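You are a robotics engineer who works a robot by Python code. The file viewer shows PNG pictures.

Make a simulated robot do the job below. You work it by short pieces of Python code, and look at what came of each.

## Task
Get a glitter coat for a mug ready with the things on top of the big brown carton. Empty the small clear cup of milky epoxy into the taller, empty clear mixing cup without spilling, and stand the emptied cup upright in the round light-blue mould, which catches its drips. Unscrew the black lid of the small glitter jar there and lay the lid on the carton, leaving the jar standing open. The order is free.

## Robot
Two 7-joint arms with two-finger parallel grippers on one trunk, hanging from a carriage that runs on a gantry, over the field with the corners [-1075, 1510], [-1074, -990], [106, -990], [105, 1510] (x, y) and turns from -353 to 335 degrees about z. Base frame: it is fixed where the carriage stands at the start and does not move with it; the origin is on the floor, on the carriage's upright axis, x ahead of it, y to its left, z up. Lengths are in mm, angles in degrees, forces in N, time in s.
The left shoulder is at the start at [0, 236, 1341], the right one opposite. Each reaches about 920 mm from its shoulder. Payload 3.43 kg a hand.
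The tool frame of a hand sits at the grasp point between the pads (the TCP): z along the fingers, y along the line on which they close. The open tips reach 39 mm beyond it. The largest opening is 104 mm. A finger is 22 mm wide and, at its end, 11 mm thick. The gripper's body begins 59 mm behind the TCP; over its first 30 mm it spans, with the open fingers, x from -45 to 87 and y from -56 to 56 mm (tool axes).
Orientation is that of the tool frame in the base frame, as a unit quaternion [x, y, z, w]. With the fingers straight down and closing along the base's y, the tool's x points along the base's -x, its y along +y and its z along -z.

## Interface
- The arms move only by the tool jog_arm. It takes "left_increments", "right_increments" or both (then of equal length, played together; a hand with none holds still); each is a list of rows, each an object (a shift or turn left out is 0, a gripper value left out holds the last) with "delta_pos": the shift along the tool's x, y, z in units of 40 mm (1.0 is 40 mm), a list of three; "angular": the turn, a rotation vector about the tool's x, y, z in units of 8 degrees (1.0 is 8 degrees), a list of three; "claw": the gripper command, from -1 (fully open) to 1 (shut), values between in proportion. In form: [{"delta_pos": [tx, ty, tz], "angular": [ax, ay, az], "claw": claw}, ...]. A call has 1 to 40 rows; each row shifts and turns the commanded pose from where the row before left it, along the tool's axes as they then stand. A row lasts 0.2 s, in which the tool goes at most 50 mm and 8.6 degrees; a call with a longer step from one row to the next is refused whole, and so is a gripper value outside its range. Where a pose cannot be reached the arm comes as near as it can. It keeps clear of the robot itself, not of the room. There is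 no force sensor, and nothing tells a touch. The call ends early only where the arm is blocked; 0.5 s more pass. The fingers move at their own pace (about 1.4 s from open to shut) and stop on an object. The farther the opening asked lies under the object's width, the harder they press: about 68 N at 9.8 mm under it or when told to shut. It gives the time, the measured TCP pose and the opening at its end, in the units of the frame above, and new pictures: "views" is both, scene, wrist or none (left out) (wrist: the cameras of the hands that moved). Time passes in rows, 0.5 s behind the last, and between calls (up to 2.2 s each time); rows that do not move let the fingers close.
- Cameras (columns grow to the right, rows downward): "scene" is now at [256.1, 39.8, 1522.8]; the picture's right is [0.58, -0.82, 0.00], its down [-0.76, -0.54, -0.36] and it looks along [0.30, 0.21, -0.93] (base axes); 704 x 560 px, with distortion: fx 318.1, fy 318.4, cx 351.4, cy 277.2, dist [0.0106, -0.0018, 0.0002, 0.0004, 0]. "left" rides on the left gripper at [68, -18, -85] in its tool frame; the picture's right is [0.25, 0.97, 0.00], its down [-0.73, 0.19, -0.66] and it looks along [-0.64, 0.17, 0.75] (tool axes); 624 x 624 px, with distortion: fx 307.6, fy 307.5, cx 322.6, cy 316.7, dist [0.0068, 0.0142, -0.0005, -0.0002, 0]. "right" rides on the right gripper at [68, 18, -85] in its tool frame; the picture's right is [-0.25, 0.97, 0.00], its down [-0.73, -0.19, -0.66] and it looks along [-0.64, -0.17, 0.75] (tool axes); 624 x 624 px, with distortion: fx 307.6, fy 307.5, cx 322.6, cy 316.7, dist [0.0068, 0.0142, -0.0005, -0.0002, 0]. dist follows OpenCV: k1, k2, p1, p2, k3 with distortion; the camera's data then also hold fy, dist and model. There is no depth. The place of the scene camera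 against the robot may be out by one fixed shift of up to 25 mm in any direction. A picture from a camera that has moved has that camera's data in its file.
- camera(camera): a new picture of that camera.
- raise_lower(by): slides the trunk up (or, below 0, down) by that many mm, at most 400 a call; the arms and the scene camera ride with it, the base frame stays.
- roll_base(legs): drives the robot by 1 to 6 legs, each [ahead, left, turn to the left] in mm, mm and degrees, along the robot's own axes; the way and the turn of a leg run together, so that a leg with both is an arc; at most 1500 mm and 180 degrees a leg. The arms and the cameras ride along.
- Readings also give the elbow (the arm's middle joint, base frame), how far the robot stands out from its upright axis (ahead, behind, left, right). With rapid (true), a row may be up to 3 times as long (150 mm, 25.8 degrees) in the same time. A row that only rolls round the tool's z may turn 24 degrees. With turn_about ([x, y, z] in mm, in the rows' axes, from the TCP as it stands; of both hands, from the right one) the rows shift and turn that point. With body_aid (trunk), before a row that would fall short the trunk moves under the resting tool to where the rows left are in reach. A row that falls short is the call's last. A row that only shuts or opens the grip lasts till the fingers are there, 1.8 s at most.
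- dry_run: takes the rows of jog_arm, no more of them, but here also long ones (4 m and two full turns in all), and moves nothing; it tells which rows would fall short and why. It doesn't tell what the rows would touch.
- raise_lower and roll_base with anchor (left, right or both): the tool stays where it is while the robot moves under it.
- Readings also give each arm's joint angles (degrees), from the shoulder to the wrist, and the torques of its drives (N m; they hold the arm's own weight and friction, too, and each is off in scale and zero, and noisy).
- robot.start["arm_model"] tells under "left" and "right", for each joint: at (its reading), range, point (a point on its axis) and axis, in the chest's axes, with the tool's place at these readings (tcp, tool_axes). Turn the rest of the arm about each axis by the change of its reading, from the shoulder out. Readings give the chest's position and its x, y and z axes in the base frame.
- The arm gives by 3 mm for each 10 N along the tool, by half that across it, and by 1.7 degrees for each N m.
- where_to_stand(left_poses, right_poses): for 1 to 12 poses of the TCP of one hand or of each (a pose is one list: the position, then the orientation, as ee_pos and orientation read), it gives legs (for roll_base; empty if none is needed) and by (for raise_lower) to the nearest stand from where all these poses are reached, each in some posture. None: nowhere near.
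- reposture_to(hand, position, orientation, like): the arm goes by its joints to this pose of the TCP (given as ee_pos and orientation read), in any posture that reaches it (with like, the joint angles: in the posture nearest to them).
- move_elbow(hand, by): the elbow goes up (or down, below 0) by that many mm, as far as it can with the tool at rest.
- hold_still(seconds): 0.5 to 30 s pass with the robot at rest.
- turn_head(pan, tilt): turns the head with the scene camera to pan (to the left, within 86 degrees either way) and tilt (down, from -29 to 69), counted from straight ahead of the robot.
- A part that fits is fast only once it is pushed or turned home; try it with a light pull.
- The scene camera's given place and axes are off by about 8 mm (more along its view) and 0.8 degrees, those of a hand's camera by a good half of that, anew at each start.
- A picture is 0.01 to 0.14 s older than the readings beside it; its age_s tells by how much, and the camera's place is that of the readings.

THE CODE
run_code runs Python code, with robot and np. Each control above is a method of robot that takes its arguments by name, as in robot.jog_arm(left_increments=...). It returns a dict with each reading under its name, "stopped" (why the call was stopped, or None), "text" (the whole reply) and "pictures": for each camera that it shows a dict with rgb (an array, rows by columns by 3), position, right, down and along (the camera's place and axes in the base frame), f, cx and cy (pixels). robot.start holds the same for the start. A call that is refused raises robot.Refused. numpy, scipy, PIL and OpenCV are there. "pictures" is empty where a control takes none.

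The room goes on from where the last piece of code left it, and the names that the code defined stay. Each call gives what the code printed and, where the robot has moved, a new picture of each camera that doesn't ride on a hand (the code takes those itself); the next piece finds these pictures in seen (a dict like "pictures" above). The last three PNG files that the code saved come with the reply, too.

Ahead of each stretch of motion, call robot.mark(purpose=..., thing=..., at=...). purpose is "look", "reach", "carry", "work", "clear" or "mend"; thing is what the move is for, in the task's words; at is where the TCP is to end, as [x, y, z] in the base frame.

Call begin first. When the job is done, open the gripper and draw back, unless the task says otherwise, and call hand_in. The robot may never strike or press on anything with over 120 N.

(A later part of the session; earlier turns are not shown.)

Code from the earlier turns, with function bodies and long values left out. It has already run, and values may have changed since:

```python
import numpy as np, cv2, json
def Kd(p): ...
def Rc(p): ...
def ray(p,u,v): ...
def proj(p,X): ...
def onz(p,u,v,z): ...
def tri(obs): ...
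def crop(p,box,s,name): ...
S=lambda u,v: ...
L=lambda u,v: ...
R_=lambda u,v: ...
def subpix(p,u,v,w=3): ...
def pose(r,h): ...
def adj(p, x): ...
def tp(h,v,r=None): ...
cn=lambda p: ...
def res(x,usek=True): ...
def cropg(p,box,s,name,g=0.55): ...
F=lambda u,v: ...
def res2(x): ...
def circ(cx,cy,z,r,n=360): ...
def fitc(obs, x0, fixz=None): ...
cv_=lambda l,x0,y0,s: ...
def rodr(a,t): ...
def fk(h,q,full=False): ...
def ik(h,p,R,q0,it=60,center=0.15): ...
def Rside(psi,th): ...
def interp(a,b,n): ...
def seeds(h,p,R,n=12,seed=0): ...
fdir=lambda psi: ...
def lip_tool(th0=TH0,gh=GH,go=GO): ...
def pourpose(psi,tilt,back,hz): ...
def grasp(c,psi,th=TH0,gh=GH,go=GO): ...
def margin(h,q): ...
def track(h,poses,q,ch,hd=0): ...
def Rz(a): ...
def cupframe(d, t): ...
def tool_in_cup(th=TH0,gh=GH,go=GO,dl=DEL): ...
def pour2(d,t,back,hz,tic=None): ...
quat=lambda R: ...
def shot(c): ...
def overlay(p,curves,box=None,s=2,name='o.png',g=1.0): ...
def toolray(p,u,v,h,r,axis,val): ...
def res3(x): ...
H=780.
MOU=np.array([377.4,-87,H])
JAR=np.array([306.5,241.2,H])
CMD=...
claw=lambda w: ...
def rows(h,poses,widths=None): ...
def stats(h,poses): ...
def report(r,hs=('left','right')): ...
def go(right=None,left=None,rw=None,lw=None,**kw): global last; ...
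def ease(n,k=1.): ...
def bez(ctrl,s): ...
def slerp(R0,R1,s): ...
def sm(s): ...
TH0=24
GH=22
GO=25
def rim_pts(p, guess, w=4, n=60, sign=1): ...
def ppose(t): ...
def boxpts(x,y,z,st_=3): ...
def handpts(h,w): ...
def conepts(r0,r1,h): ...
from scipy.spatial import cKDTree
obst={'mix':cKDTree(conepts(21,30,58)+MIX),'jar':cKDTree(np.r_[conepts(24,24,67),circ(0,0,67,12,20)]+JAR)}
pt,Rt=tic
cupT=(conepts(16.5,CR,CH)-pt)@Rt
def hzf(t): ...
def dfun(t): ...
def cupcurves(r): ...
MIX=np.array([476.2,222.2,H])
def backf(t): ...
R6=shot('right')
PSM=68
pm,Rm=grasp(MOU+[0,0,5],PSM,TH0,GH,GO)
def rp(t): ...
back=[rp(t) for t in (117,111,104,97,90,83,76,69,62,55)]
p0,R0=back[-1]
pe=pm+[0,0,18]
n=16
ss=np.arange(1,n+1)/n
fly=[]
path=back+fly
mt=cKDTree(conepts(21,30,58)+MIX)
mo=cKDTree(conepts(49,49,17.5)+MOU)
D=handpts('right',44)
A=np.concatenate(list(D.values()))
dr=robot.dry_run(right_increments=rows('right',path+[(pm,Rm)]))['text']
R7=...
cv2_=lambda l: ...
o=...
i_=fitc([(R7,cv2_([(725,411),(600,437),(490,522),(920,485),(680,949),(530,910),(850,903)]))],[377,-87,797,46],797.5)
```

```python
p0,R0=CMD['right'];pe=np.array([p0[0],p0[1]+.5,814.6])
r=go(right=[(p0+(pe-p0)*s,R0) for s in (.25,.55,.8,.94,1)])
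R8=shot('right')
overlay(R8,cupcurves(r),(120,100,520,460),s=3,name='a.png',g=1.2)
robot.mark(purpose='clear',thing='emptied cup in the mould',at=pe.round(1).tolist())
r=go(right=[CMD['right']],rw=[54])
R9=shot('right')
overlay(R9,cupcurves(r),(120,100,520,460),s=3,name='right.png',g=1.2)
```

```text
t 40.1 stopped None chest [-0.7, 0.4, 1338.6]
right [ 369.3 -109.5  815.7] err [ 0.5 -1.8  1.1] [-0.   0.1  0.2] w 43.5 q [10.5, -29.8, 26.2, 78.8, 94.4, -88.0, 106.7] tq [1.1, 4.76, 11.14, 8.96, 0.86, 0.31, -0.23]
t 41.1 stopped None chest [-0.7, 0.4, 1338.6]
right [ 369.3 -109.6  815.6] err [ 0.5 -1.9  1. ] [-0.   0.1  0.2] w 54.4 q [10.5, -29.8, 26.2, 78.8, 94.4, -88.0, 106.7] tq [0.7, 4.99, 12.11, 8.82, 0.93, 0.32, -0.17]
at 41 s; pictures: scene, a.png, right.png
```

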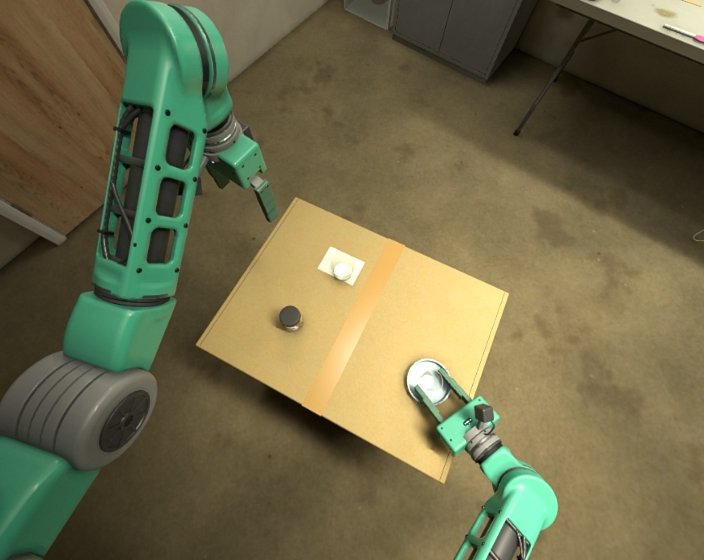

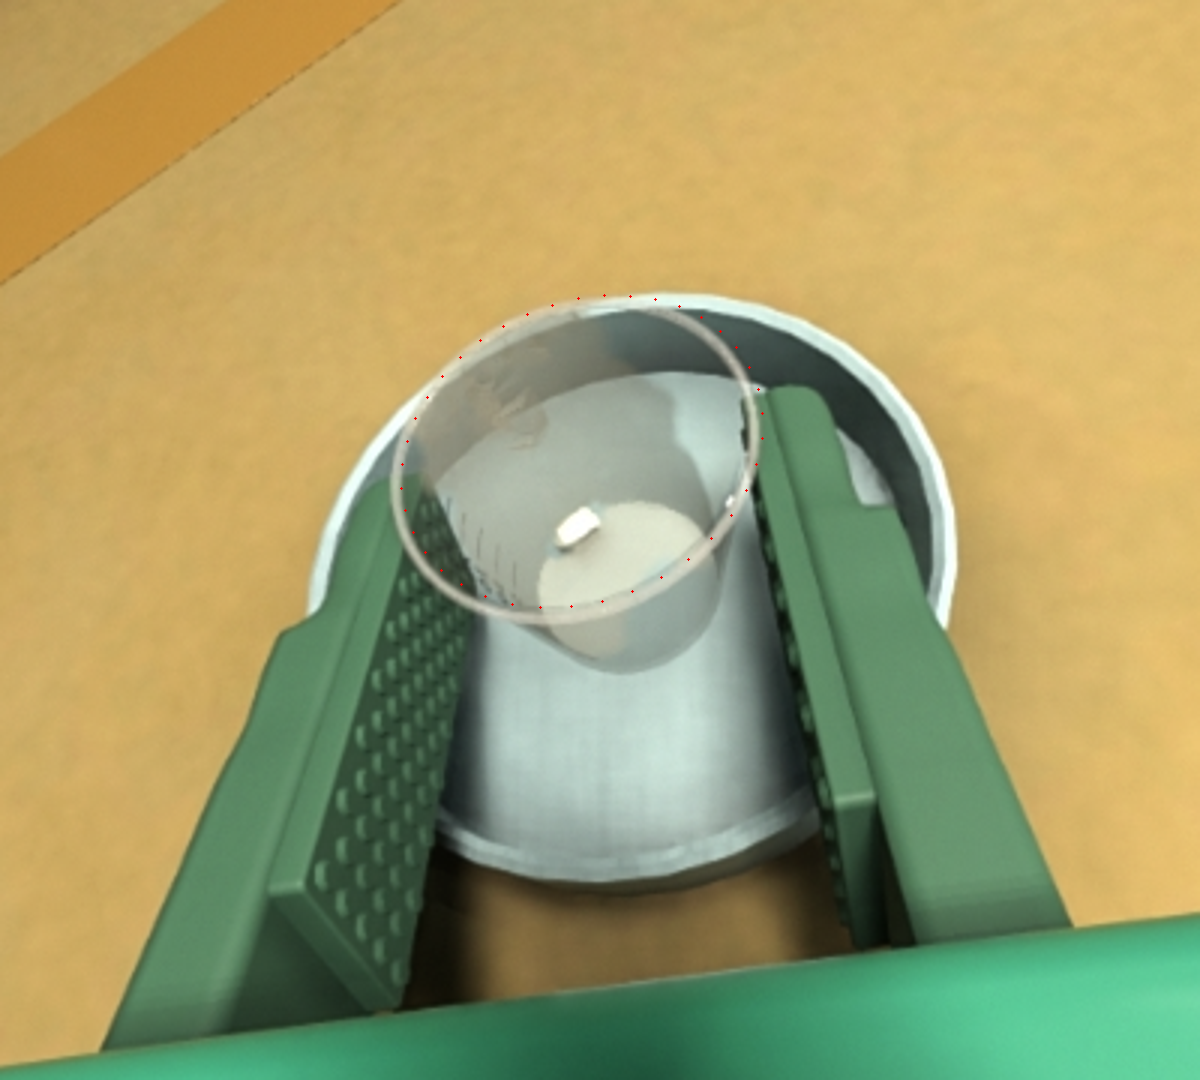

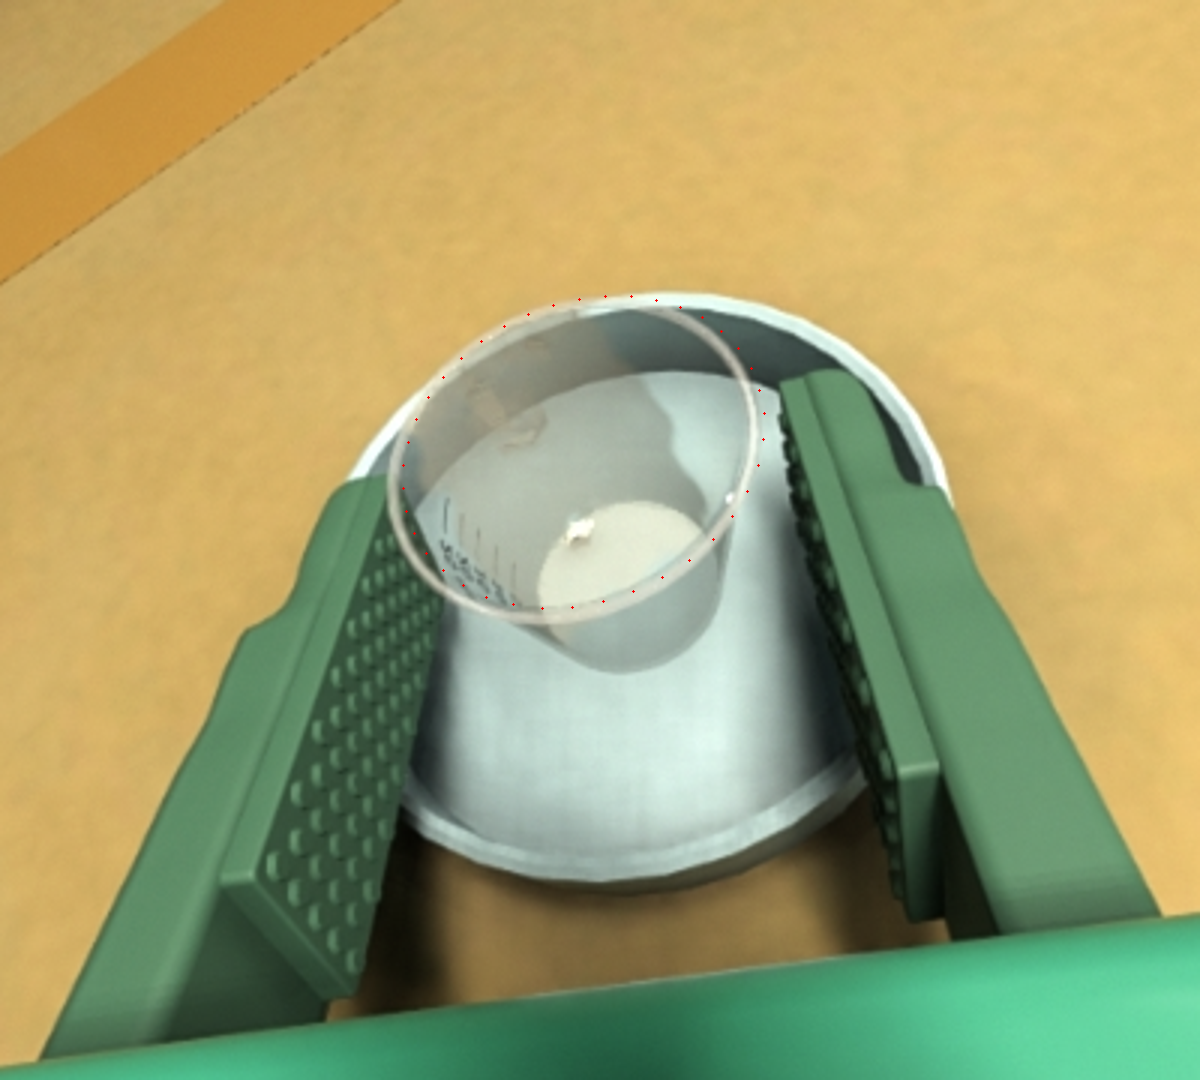

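```python
PSJ=84;THJ=20;GHJ=22
pj,Rj=grasp(JAR,PSJ,THJ,GHJ,25)
pjp=pj-Rj[:,2]*70+[0,0,15]
p0,R0=CMD['right'];f0=fdir(PSM)
N=34
rs=ease(N,.8)
rpath=[(bez([p0,p0-f0*45+[0,0,75],p0-f0*10+[0,0,130],pjp+[30,-110,80],pjp+[0,-35,25],pjp],s),slerp(R0,Rj,sm((s-.2)/.7))) for s in rs]
rwid=[54 if s<.17 else 74 for s in rs]
LID0=-86
Rdown=lambda psi:Rside(psi,90)
l0,_=CMD['left'];plp=JAR+[0,0,95+85]
prof=np.r_[.4,.75,np.ones(N-5),.8,.5,.25];ang=180+(LID0-180)*np.cumsum(prof)/prof.sum()
lpath=[(bez([l0,l0*[.3,.3,1]+plp*[.7,.7,0]+[0,20,-20],plp],s),Rdown(a)) for s,a in zip(ease(N),ang)]
lwid=[None]*20+[68]*(N-20)
print(stats('right',rpath),stats('left',lpath))
ct=cKDTree(conepts(16.5,24,39)+MOU+[0,-2,3]);jt=obst['jar']
allp=lambda h,w:np.concatenate(list(handpts(h,w).values()))
for (p,R),w,(pl,Rl) in list(zip(rpath,rwid,lpath)):
    W=allp('right',w)@R.T+p;WL=allp('left',104)@Rl.T+pl
    print(p.round(),round(ct.query(W)[0].min()),round(mo.query(W)[0].min()),round(jt.query(W)[0].min()),round(cKDTree(W).query(WL)[0].min()),end=' | ')
pl_=JAR+[0,0,95]
WR=cKDTree(allp('right',46)@Rj.T+pj)
print();print([(a,round(WR.query(allp('left',44)@Rdown(a).T+pl_)[0].min()),round(WR.query(allp('left',62)@Rdown(a).T+pl_)[0].min())) for a in range(-120,250,15)])
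print(robot.dry_run(right_increments=rows('right',rpath+[(pj,Rj)]))['text'])
print(robot.dry_run(left_increments=rows('left',lpath+[(pl_,Rdown(LID0)),(pl_,Rdown(LID0+160)),(pl_,Rdown(LID0+325))]))['text'])
```

```text
(34, np.float64(18.9), np.float64(1.4)) (34, np.float64(9.4), np.float64(8.4))
[ 368. -109.  818.] 2 5 278 442 | [ 367. -112.  822.] 2 8 280 441 | [ 366. -114.  828.] 2 12 282 437 | [ 365. -117.  834.] 2 15 285 435 | [ 364. -119.  842.] 2 21 287 432 | [ 363. -121.  850.] 3 28 289 429 | [ 361. -121.  859.] 11 36 289 427 | [ 360. -121.  867.] 20 45 289 423 | [ 359. -118.  876.] 29 53 282 416 | [ 357. -114.  884.] 37 61 279 411 | [ 356. -108.  892.] 44 69 273 404 | [354. -99. 899.] 51 76 266 395 | [352. -88. 904.] 57 83 257 375 | [349. -75. 909.] 62 86 245 348 | [346. -60. 912.] 69 89 232 318 | [342. -44. 913.] 76 91 218 289 | [339. -27. 913.] 80 96 202 260 | [334.  -9. 912.] 78 98 186 231 | [330.   9. 910.] 77 96 169 204 | [326.  27. 906.] 78 93 152 180 | [321.  45. 902.] 82 91 136 157 | [317.  61. 897.] 85 91 121 138 | [313.  77. 891.] 88 92 106 122 | [310.  90. 885.] 90 93 93 110 | [306. 103. 880.] 92 94 81 100 | [304. 113. 874.] 90 96 71 91 | [302. 123. 869.] 85 97 62 85 | [300. 130. 865.] 81 93 55 81 | [299. 137. 860.] 79 90 50 79 | [298. 142. 857.] 77 87 46 78 | [298. 146. 854.] 76 85 42 78 | [297. 149. 852.] 75 83 40 79 | [297. 151. 851.] 74 82 38 79 | [297. 152. 849.] 73 81 37 80 | 
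[(-120, 13, 12), (-105, 10, 10), (-90, 10, 10), (-75, 13, 12), (-60, 12, 10), (-45, 12, 9), (-30, 12, 9), (-15, 13, 9), (0, 13, 10), (15, 12, 9), (30, 12, 9), (45, 12, 9), (60, 13, 12), (75, 16, 15), (90, 16, 16), (105, 13, 12), (120, 12, 10), (135, 12, 9), (150, 12, 9), (165, 13, 9), (180, 13, 10), (195, 12, 9), (210, 12, 9), (225, 12, 9), (240, 13, 12)]
every row is in reach
left hand would fall short: row 37 (row 37: joint 7 at its end (1 is at the shoulder); short by 1.0 mm and 15.0 degrees; another posture of the arm reaches the last pose; with body_aid the robot looks for a place from which the rows are in reach)
at 41 s; pictures: scene
```

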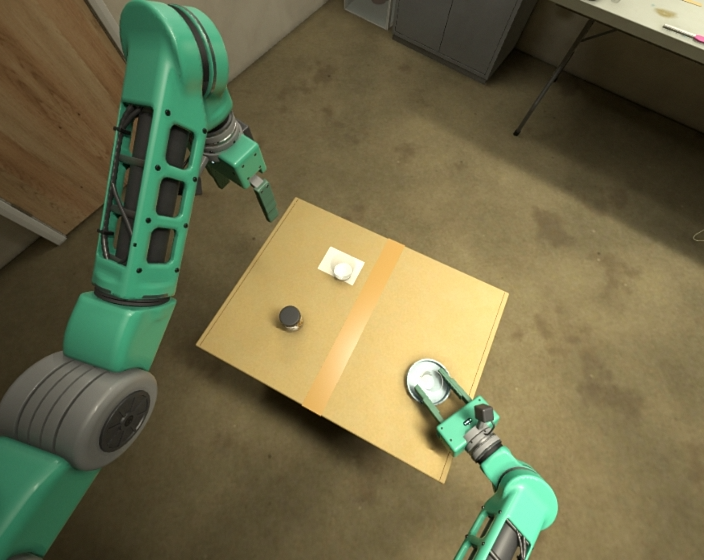

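```python
rpath=[(bez([p0,p0-f0*60+[0,0,70],p0-f0*10+[0,0,120],pjp+[30,-110,75],pjp+[0,-35,22],pjp],s),slerp(R0,Rj,sm((s-.2)/.7))) for s in rs]
rwid=[54 if p[2]<p0[2]+9 and s<.5 else 74 for (p,R),s in zip(rpath,rs)]
LID0=-92
ang=180+(LID0-180)*np.cumsum(prof)/prof.sum()
lpath=[(p,Rdown(a)) for (p,_),a in zip(lpath,ang)]
print(stats('right',rpath),stats('left',lpath))
print([(round(ct.query(allp('right',w)@R.T+p)[0].min()),round(mo.query(allp('right',w)@R.T+p)[0].min())) for (p,R),w in list(zip(rpath,rwid))[:14]])
for a in (-105,-112,-118):
    print(a,robot.dry_run(left_increments=rows('left',lpath+interp(lpath[-1],(pl_,Rdown(a)),6)))['text'])
dr=robot.dry_run(right_increments=rows('right',rpath),left_increments=rows('left',lpath))['text'];print(dr)
if dr.startswith('every') and stats('left',lpath)[2]<=8.59:
    robot.mark(purpose='reach',thing='glitter jar (right hand holds the jar, left hand comes over its black lid)',at=pj.round(1).tolist())
    r=go(right=rpath,left=lpath,rw=rwid,lw=lwid)
    RA=shot('right');LA=shot('left')
    jm=[circ(*JAR[:2],847,22.5,40),circ(*JAR[:2],834,22.5,40),circ(*JAR[:2],781,23.4,40)]
    overlay(RA,jm,s=2,name='right.png',g=.9);overlay(LA,jm,s=2,name='left.png',g=.9)
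```

```text
(34, np.float64(19.3), np.float64(1.4)) (34, np.float64(9.4), np.float64(8.6))
[(3, 5), (2, 8), (12, 3), (12, 10), (12, 17), (12, 24), (14, 32), (19, 40), (25, 48), (32, 56), (39, 63), (45, 70), (51, 76), (55, 81)]
-105 every row is in reach
-112 every row is in reach
-118 every row is in reach
every row is in reach
at 41 s; pictures: scene
```

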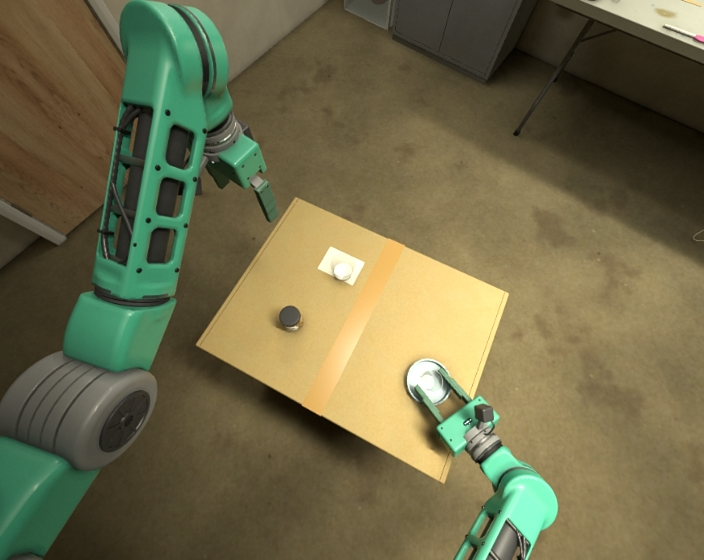

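```python
LID0=-88
ang=180+(LID0-180)*np.cumsum(prof)/prof.sum()
lpath=[(p,Rdown(a)) for (p,_),a in zip(lpath,ang)]
rwid=[54]*3+[74]*(N-3)
print(stats('left',lpath))
robot.mark(purpose='reach',thing='glitter jar (right hand holds the jar, left hand comes over its black lid)',at=pj.round(1).tolist())
r=go(right=rpath,left=lpath,rw=rwid,lw=lwid)
RA=shot('right');LA=shot('left')
jm=[circ(*JAR[:2],847,22.5,40),circ(*JAR[:2],834,22.5,40),circ(*JAR[:2],781,23.4,40)]
overlay(RA,jm,s=2,name='right.png',g=.9);overlay(LA,jm,s=2,name='left.png',g=.9)
```

```text
(34, np.float64(9.4), np.float64(8.5))
t 48.3 stopped None chest [-0.2, 0.1, 1320.6]
left [305.5 241.6 960.3] err [-1.   0.4  0.3] [ 0.2  0.  -0.2] w 67.9 q [0.9, -61.4, 75.9, 93.3, 127.6, 137.8, -141.3] tq [-0.27, 3.6, 8.03, 8.71, 0.09, -0.08, 0.01]
right [298.3 152.1 848.3] err [ 1.1 -0.3 -1.2] [ 0.1 -0.1  0. ] w 73.9 q [-34.0, -33.1, 40.9, 71.5, 88.0, -57.2, 108.3] tq [1.51, 5.98, 14.15, 8.93, 0.59, 0.28, -0.28]
at 48 s; pictures: scene, right.png, left.png
```

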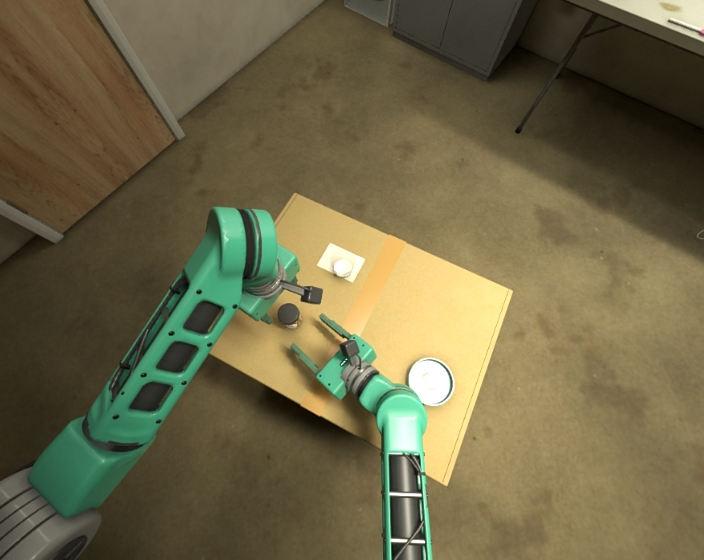

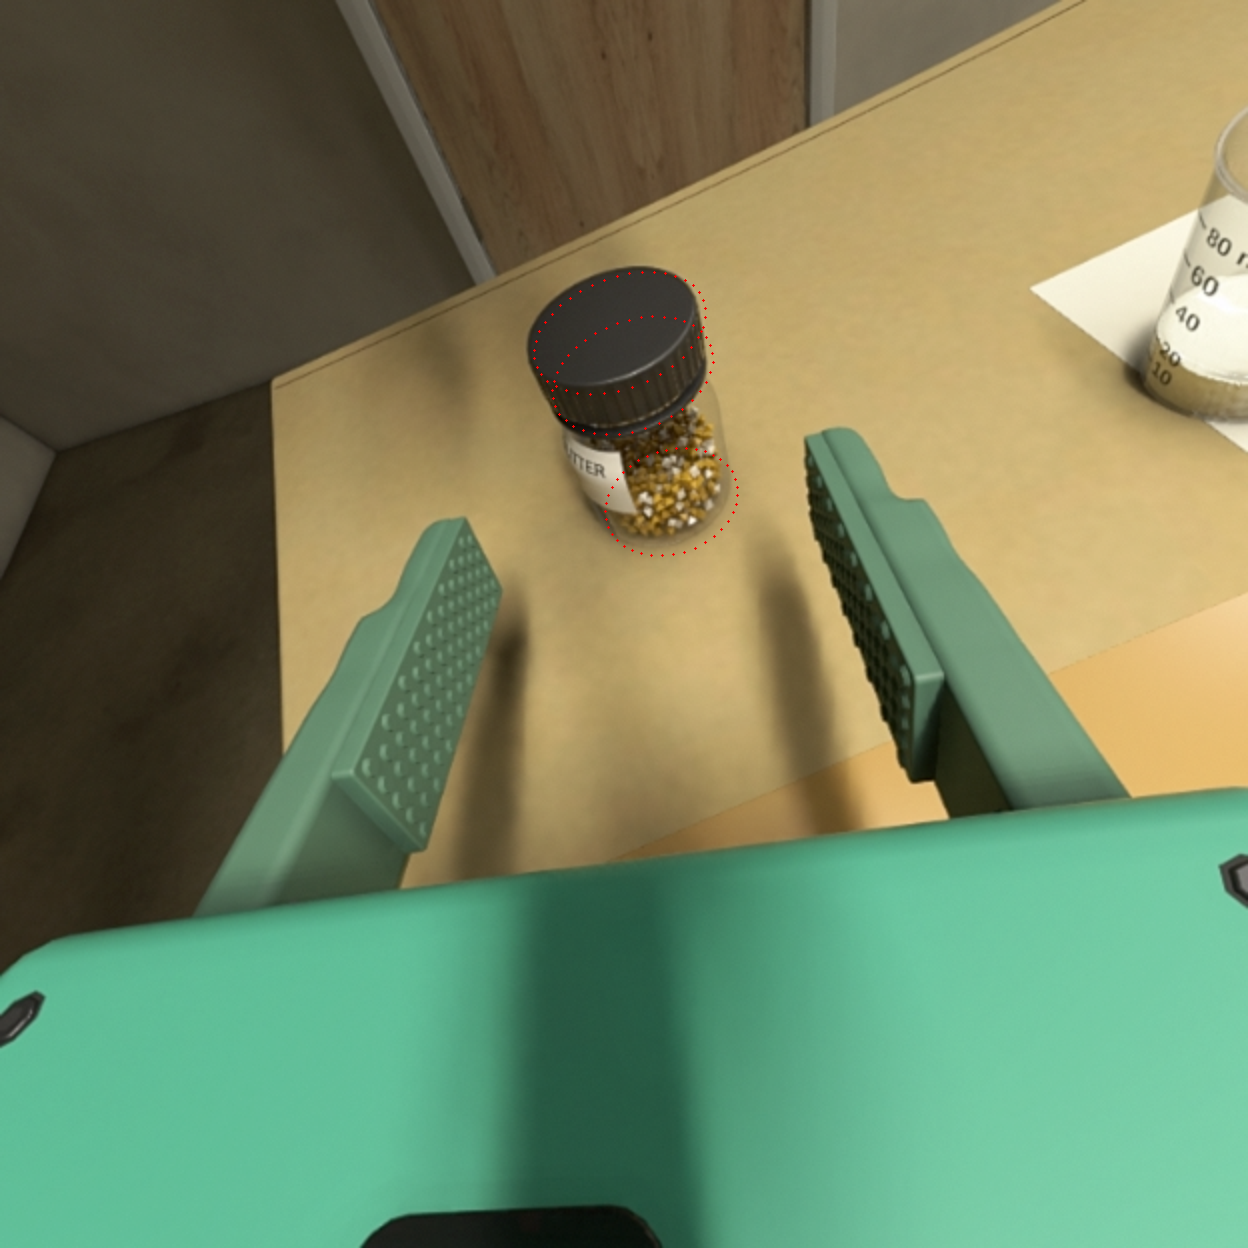

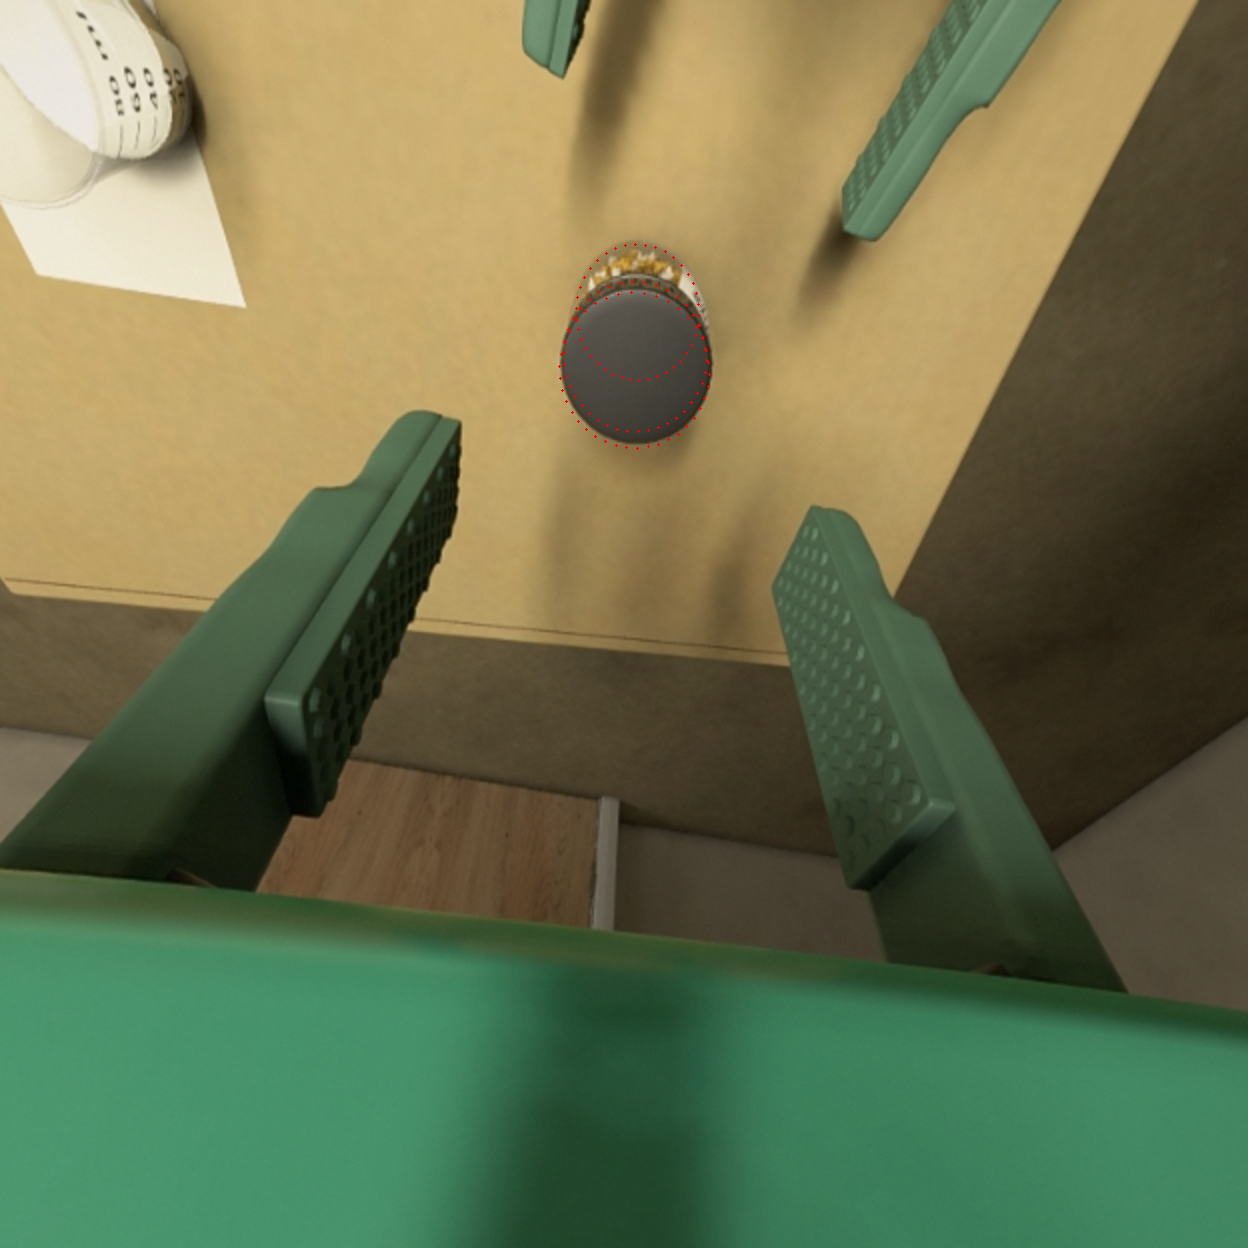

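```python
cropg(RA,(250,120,380,290),8,'right.png',.6);cropg(LA,(265,110,375,235),8,'left.png',.7)
```

```text
at 48 s; pictures: right.png, left.png
```

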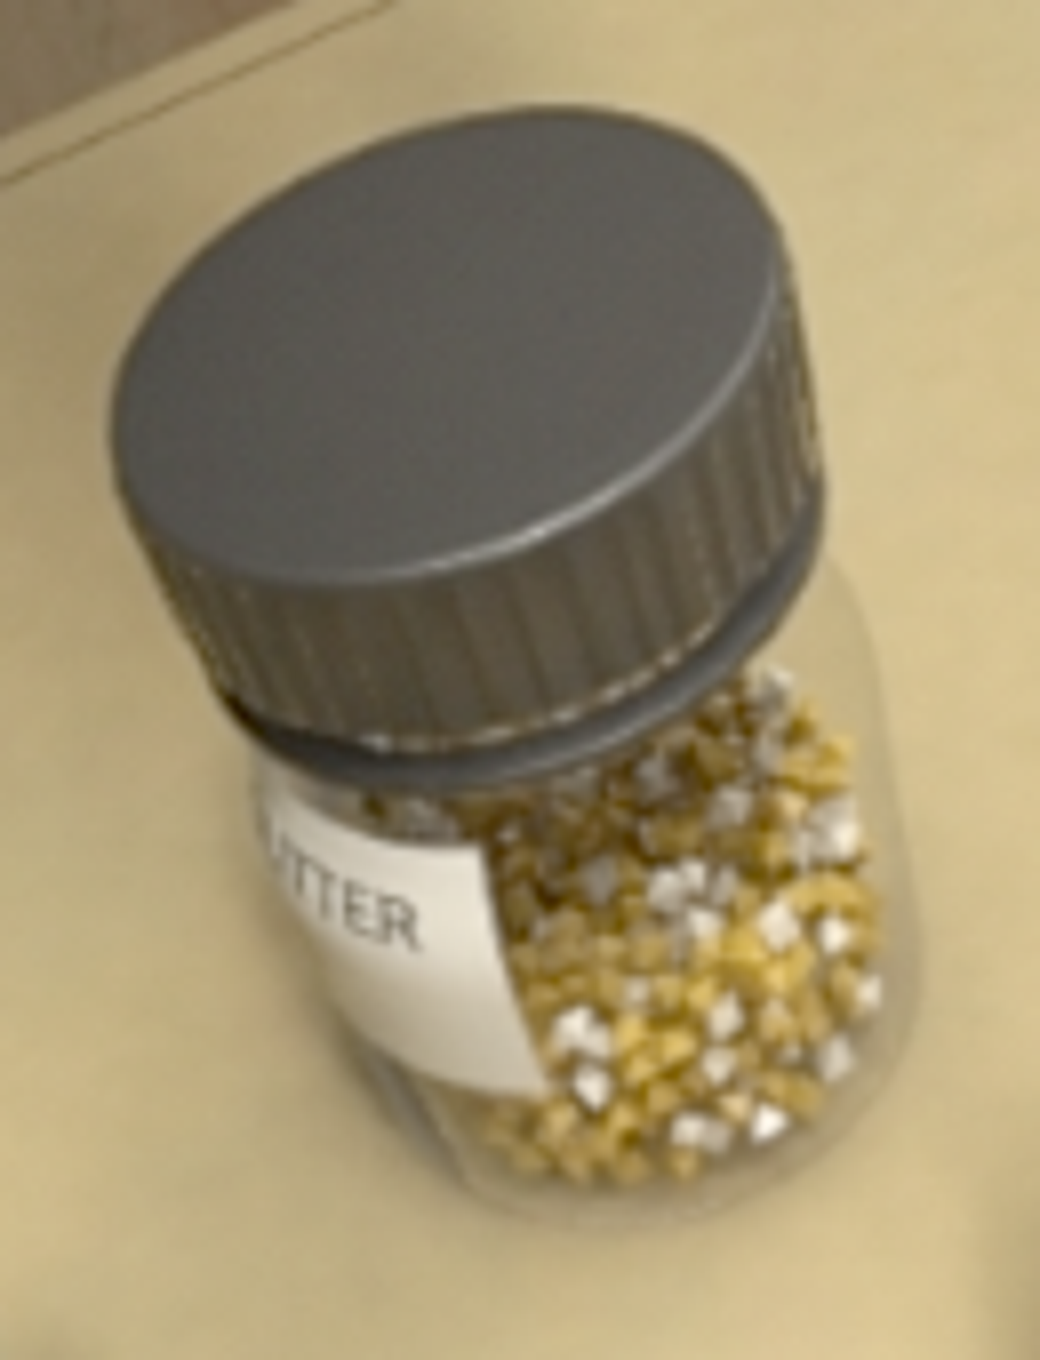

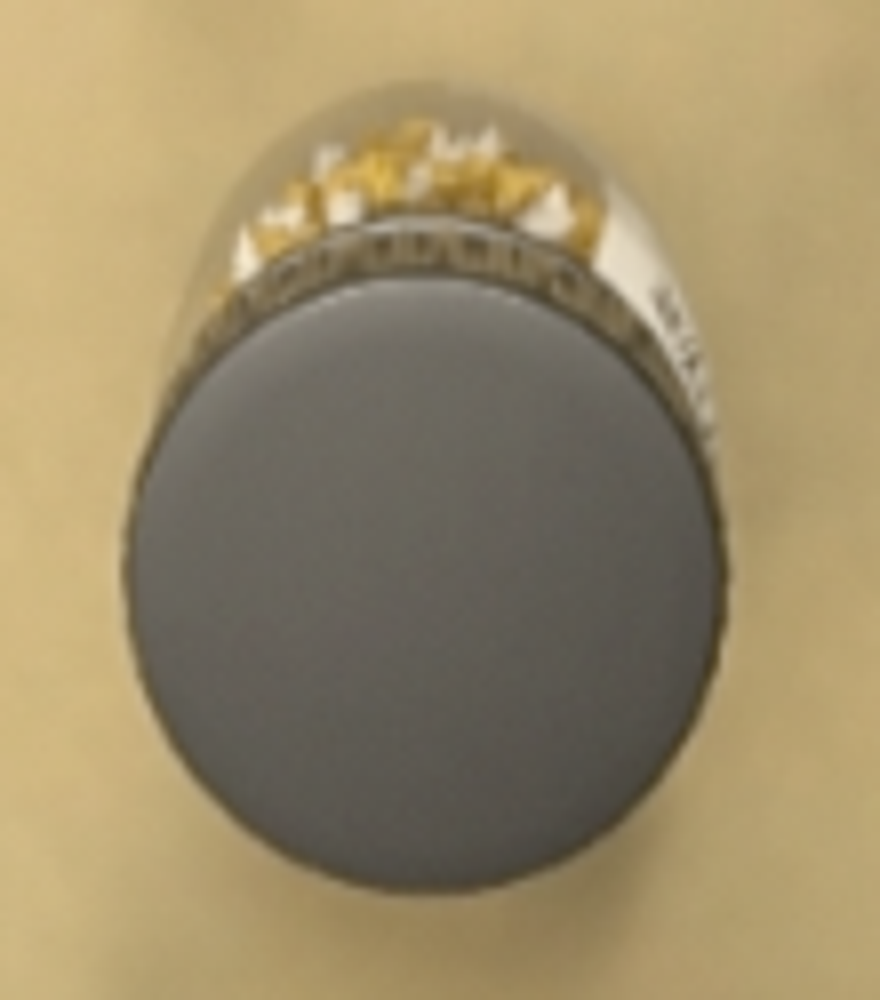

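```python
oR=(RA,cv_([(560,103),(330,158),(170,283),(110,430),(200,567),(350,583),(540,538),(700,410),(783,255),(715,150)],250,120,8))
oL=(LA,cv_([(420,272),(124,570),(430,893),(727,575),(210,365),(640,365),(212,795),(643,800)],265,110,8))
print('both',fitc([oR,oL],[306,241,847,22]))
for z in (846,848,850): print(z,'R',fitc([oR],[306,241,z,22],z),'L',fitc([oL],[306,241,z,22],z))
ob=(RA,cv_([(385,745),(470,740),(600,700),(700,635),(800,510),(260,712)],250,120,8))
for z in (832,834,836): print('lidbot',fitc([ob],[305,243,z,22],z))
ob=(RA,cv_([(600,1227),(480,1205),(760,1195),(880,1085),(922,950)],250,120,8))
print('base',fitc([ob],[305,243,781,22],781))
print('baseL',fitc([(LA,cv_([(425,80),(300,118),(560,125),(230,190),(630,200)],265,110,8))],[305,243,781,22],781))
```

```text
both (array([305.5, 238.4, 851.3,  21.6]), 1.14)
846 R (array([304.5, 246.6, 846. ,  22.7]), 0.67) L (array([306.1, 240.1, 846. ,  22.5]), 0.16)
848 R (array([304.7, 243.5, 848. ,  22.2]), 0.67) L (array([306.2, 239.4, 848. ,  22.3]), 0.16)
850 R (array([304.8, 240.4, 850. ,  21.8]), 0.67) L (array([306.4, 238.8, 850. ,  22. ]), 0.16)
lidbot (array([304.6, 247.7, 832. ,  22.9]), 0.14)
lidbot (array([304.7, 245. , 834. ,  22.5]), 0.14)
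lidbot (array([304.8, 242.2, 836. ,  22.1]), 0.14)
base (array([304.4, 246.3, 781. ,  24.3]), 0.35)
baseL (array([307. , 239.9, 781. ,  23.2]), 0.03)
at 48 s; pictures: none, as the robot has not moved
```

```python
pj,Rj=grasp(np.array([304.0,243.5,H+1]),PSJ,THJ,GHJ,25)
p0,R0=CMD['right'];l0,L0=CMD['left']
LID1=-114
pl1=np.array([306.5,240,848+39+8.])
n=9
rpath=[(bez([p0,pj-Rj[:,2]*35,pj],s),Rj) for s in ease(n)]
lpath=[(l0+(pl1-l0)*s,Rdown(-88+(LID1+88)*s)) for s in ease(n)]
print(min(cKDTree(allp('right',74)@R.T+p).query(allp('left',68)@Rl.T+pl)[0].min() for (p,R),(pl,Rl) in zip(rpath,lpath)))
robot.mark(purpose='reach',thing='glitter jar and its black lid',at=pj.round(1).tolist())
r=go(right=rpath,left=lpath,rw=[74]*5+[62]*4,lw=[68]*5+[62]*4)
RB=shot('right')
overlay(RB,[circ(304.7,243.5,848,22.2,40),circ(304.7,243.5,781,23.4,40)],(130,0,520,400),s=3,name='right.png',g=.8)
LB=shot('left')
overlay(LB,[circ(306.2,239.4,848,22.3,40)],(180,100,460,380),s=4,name='left.png',g=.8)
```

```text
29.013162159165166
t 50.5 stopped None chest [-0.1, 0.1, 1320.6]
left [305.6 239.6 895.3] err [-0.9 -0.4  0.3] [-0.2  0.  -0.1] w 62.4 q [0.9, -59.0, 69.5, 89.0, 136.9, 123.8, -158.0] tq [-0.07, 3.02, 8.46, 9.5, 0.07, 0.03, 0.0]
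right [302.8 220.8 810.2] err [ 1.3  0.7 -1.4] [ 0.1 -0.1  0. ] w 62.2 q [-42.2, -18.9, 34.6, 58.9, 89.3, -46.7, 101.7] tq [0.56, 8.93, 15.03, 9.45, 0.49, 0.26, -0.16]
at 50 s; pictures: scene, right.png, left.png
```

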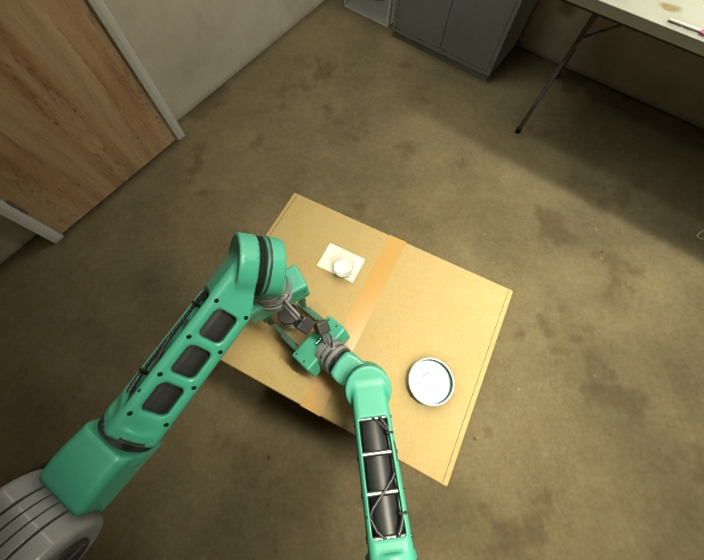

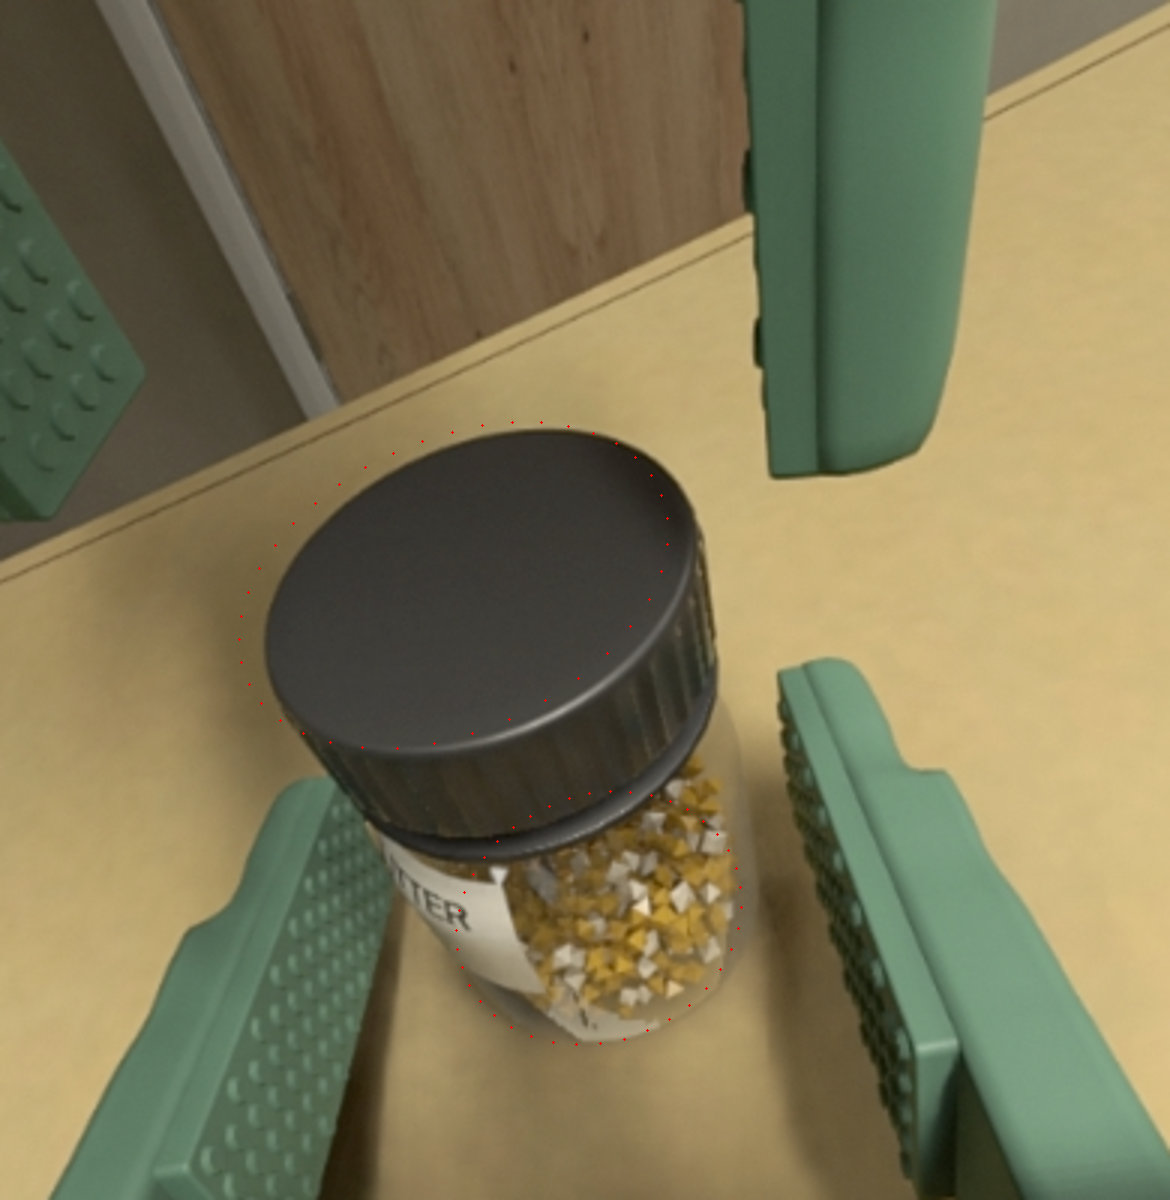

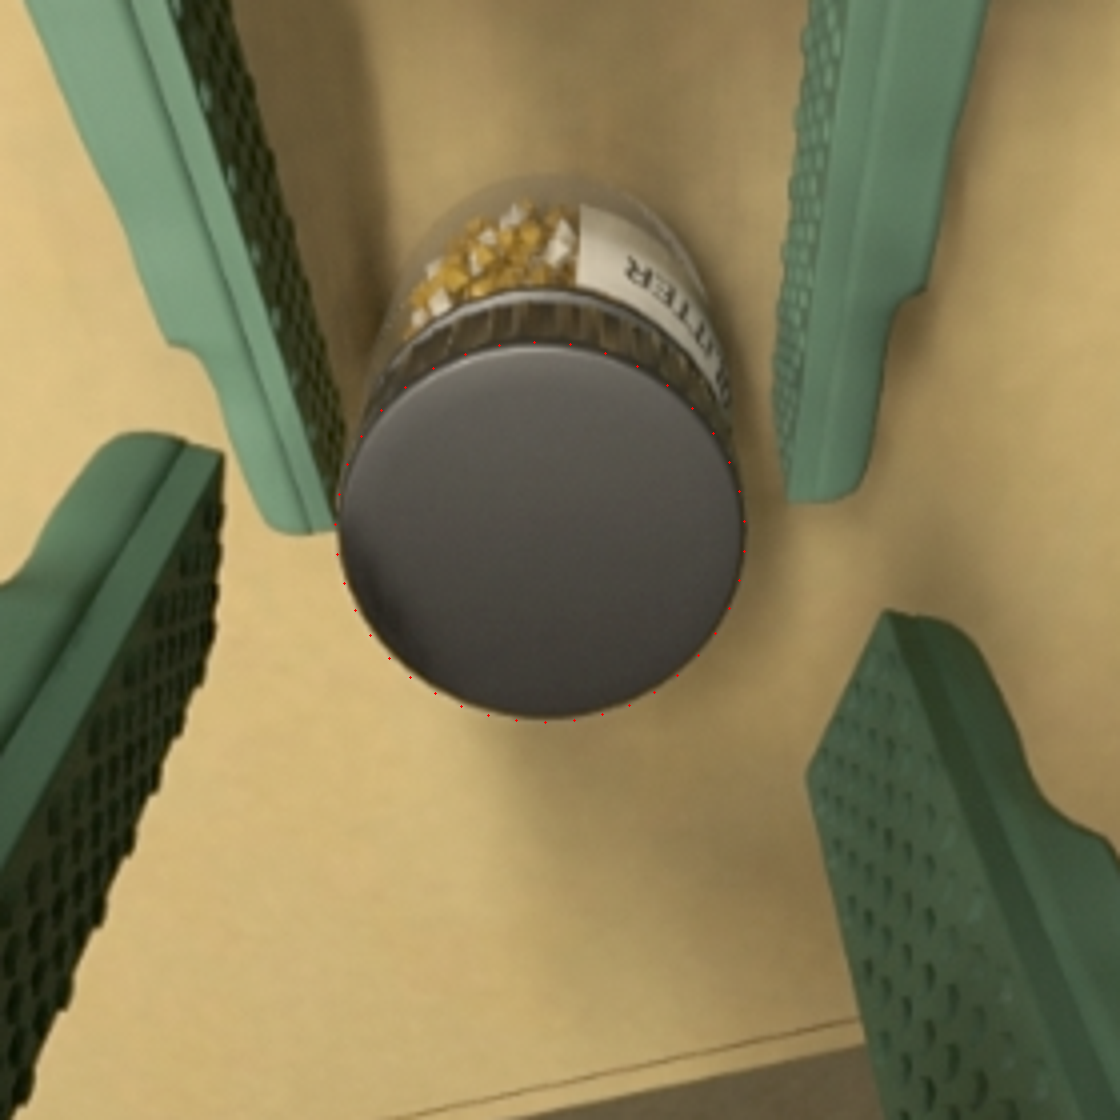

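```python
r=go(right=[CMD['right']],rw=[36])
LB=shot('left');RB=shot('right');SB=shot('scene')
def edge_pts(p,guess,w=5):
    from scipy.ndimage import map_coordinates,gaussian_filter
    g=gaussian_filter(p['rgb'][:,:,0].astype(float),.6)
    uv=proj(p,guess);N=uv-uv.mean(0);N/=np.linalg.norm(N,axis=1)[:,None]
    s=np.arange(-w,w+.01,.2);out=[]
    for a,nn in zip(uv,N):
        f=lambda o:map_coordinates(g,[(a[1]+(s+o)*nn[1]),(a[0]+(s+o)*nn[0])],order=1)
        v=f(.8)-f(-.8);i=v.argmax()
        if v[i]>25 and 0<i<len(s)-1: out.append(a+s[i]*nn)
    return out
uv=edge_pts(LB,circ(305,239.2,848,22.1,60),7);uv=[a for a in uv if a[1]>232];print(len(uv))
for z in (846,847,848,849): print(fitc([(LB,uv)],[305,239,z,22],z))
overlay(LB,[circ(305,239.2,848,22.1,40)],s=2,name='left.png',g=.8)
def cube(h,r):
    s=1 if h=='right' else -1
    al=np.array([-.64,-.17*s,.75]);ri=np.array([-.25*s,.97,0]);dn=np.array([-.73,-.19*s,-.66])
    b=boxpts((-15,15),(-15,15),(-31,0),2);e=(np.abs(b[:,0])==15).astype(int)+(np.abs(b[:,1])==15)+((b[:,2]==0)|(b[:,2]==-31));b=b[e>=2]
    return tp(h,np.array([68,18*s,-85])+b@np.array([ri,dn,al]),r)
overlay(SB,[cube('left',r),cube('right',r)],(270,280,370,380),s=10,name='s.png',g=.8)
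```

```text
t 51.6 stopped None chest [-0.1, 0.1, 1320.6]
right [302.7 220.8 810.2] err [ 1.2  0.7 -1.4] [ 0.2 -0.1  0.2] w 47.6 q [-42.2, -18.9, 34.6, 58.9, 89.3, -46.7, 101.7] tq [0.28, 9.69, 15.26, 8.55, 0.57, 0.28, -0.13]
32
(array([305. , 239.6, 846. ,  22.6]), 0.12)
(array([304.9, 239.1, 847. ,  22.4]), 0.12)
(array([304.8, 238.6, 848. ,  22.2]), 0.12)
(array([304.7, 238.1, 849. ,  22. ]), 0.12)
at 52 s; pictures: scene, left.png, s.png
```

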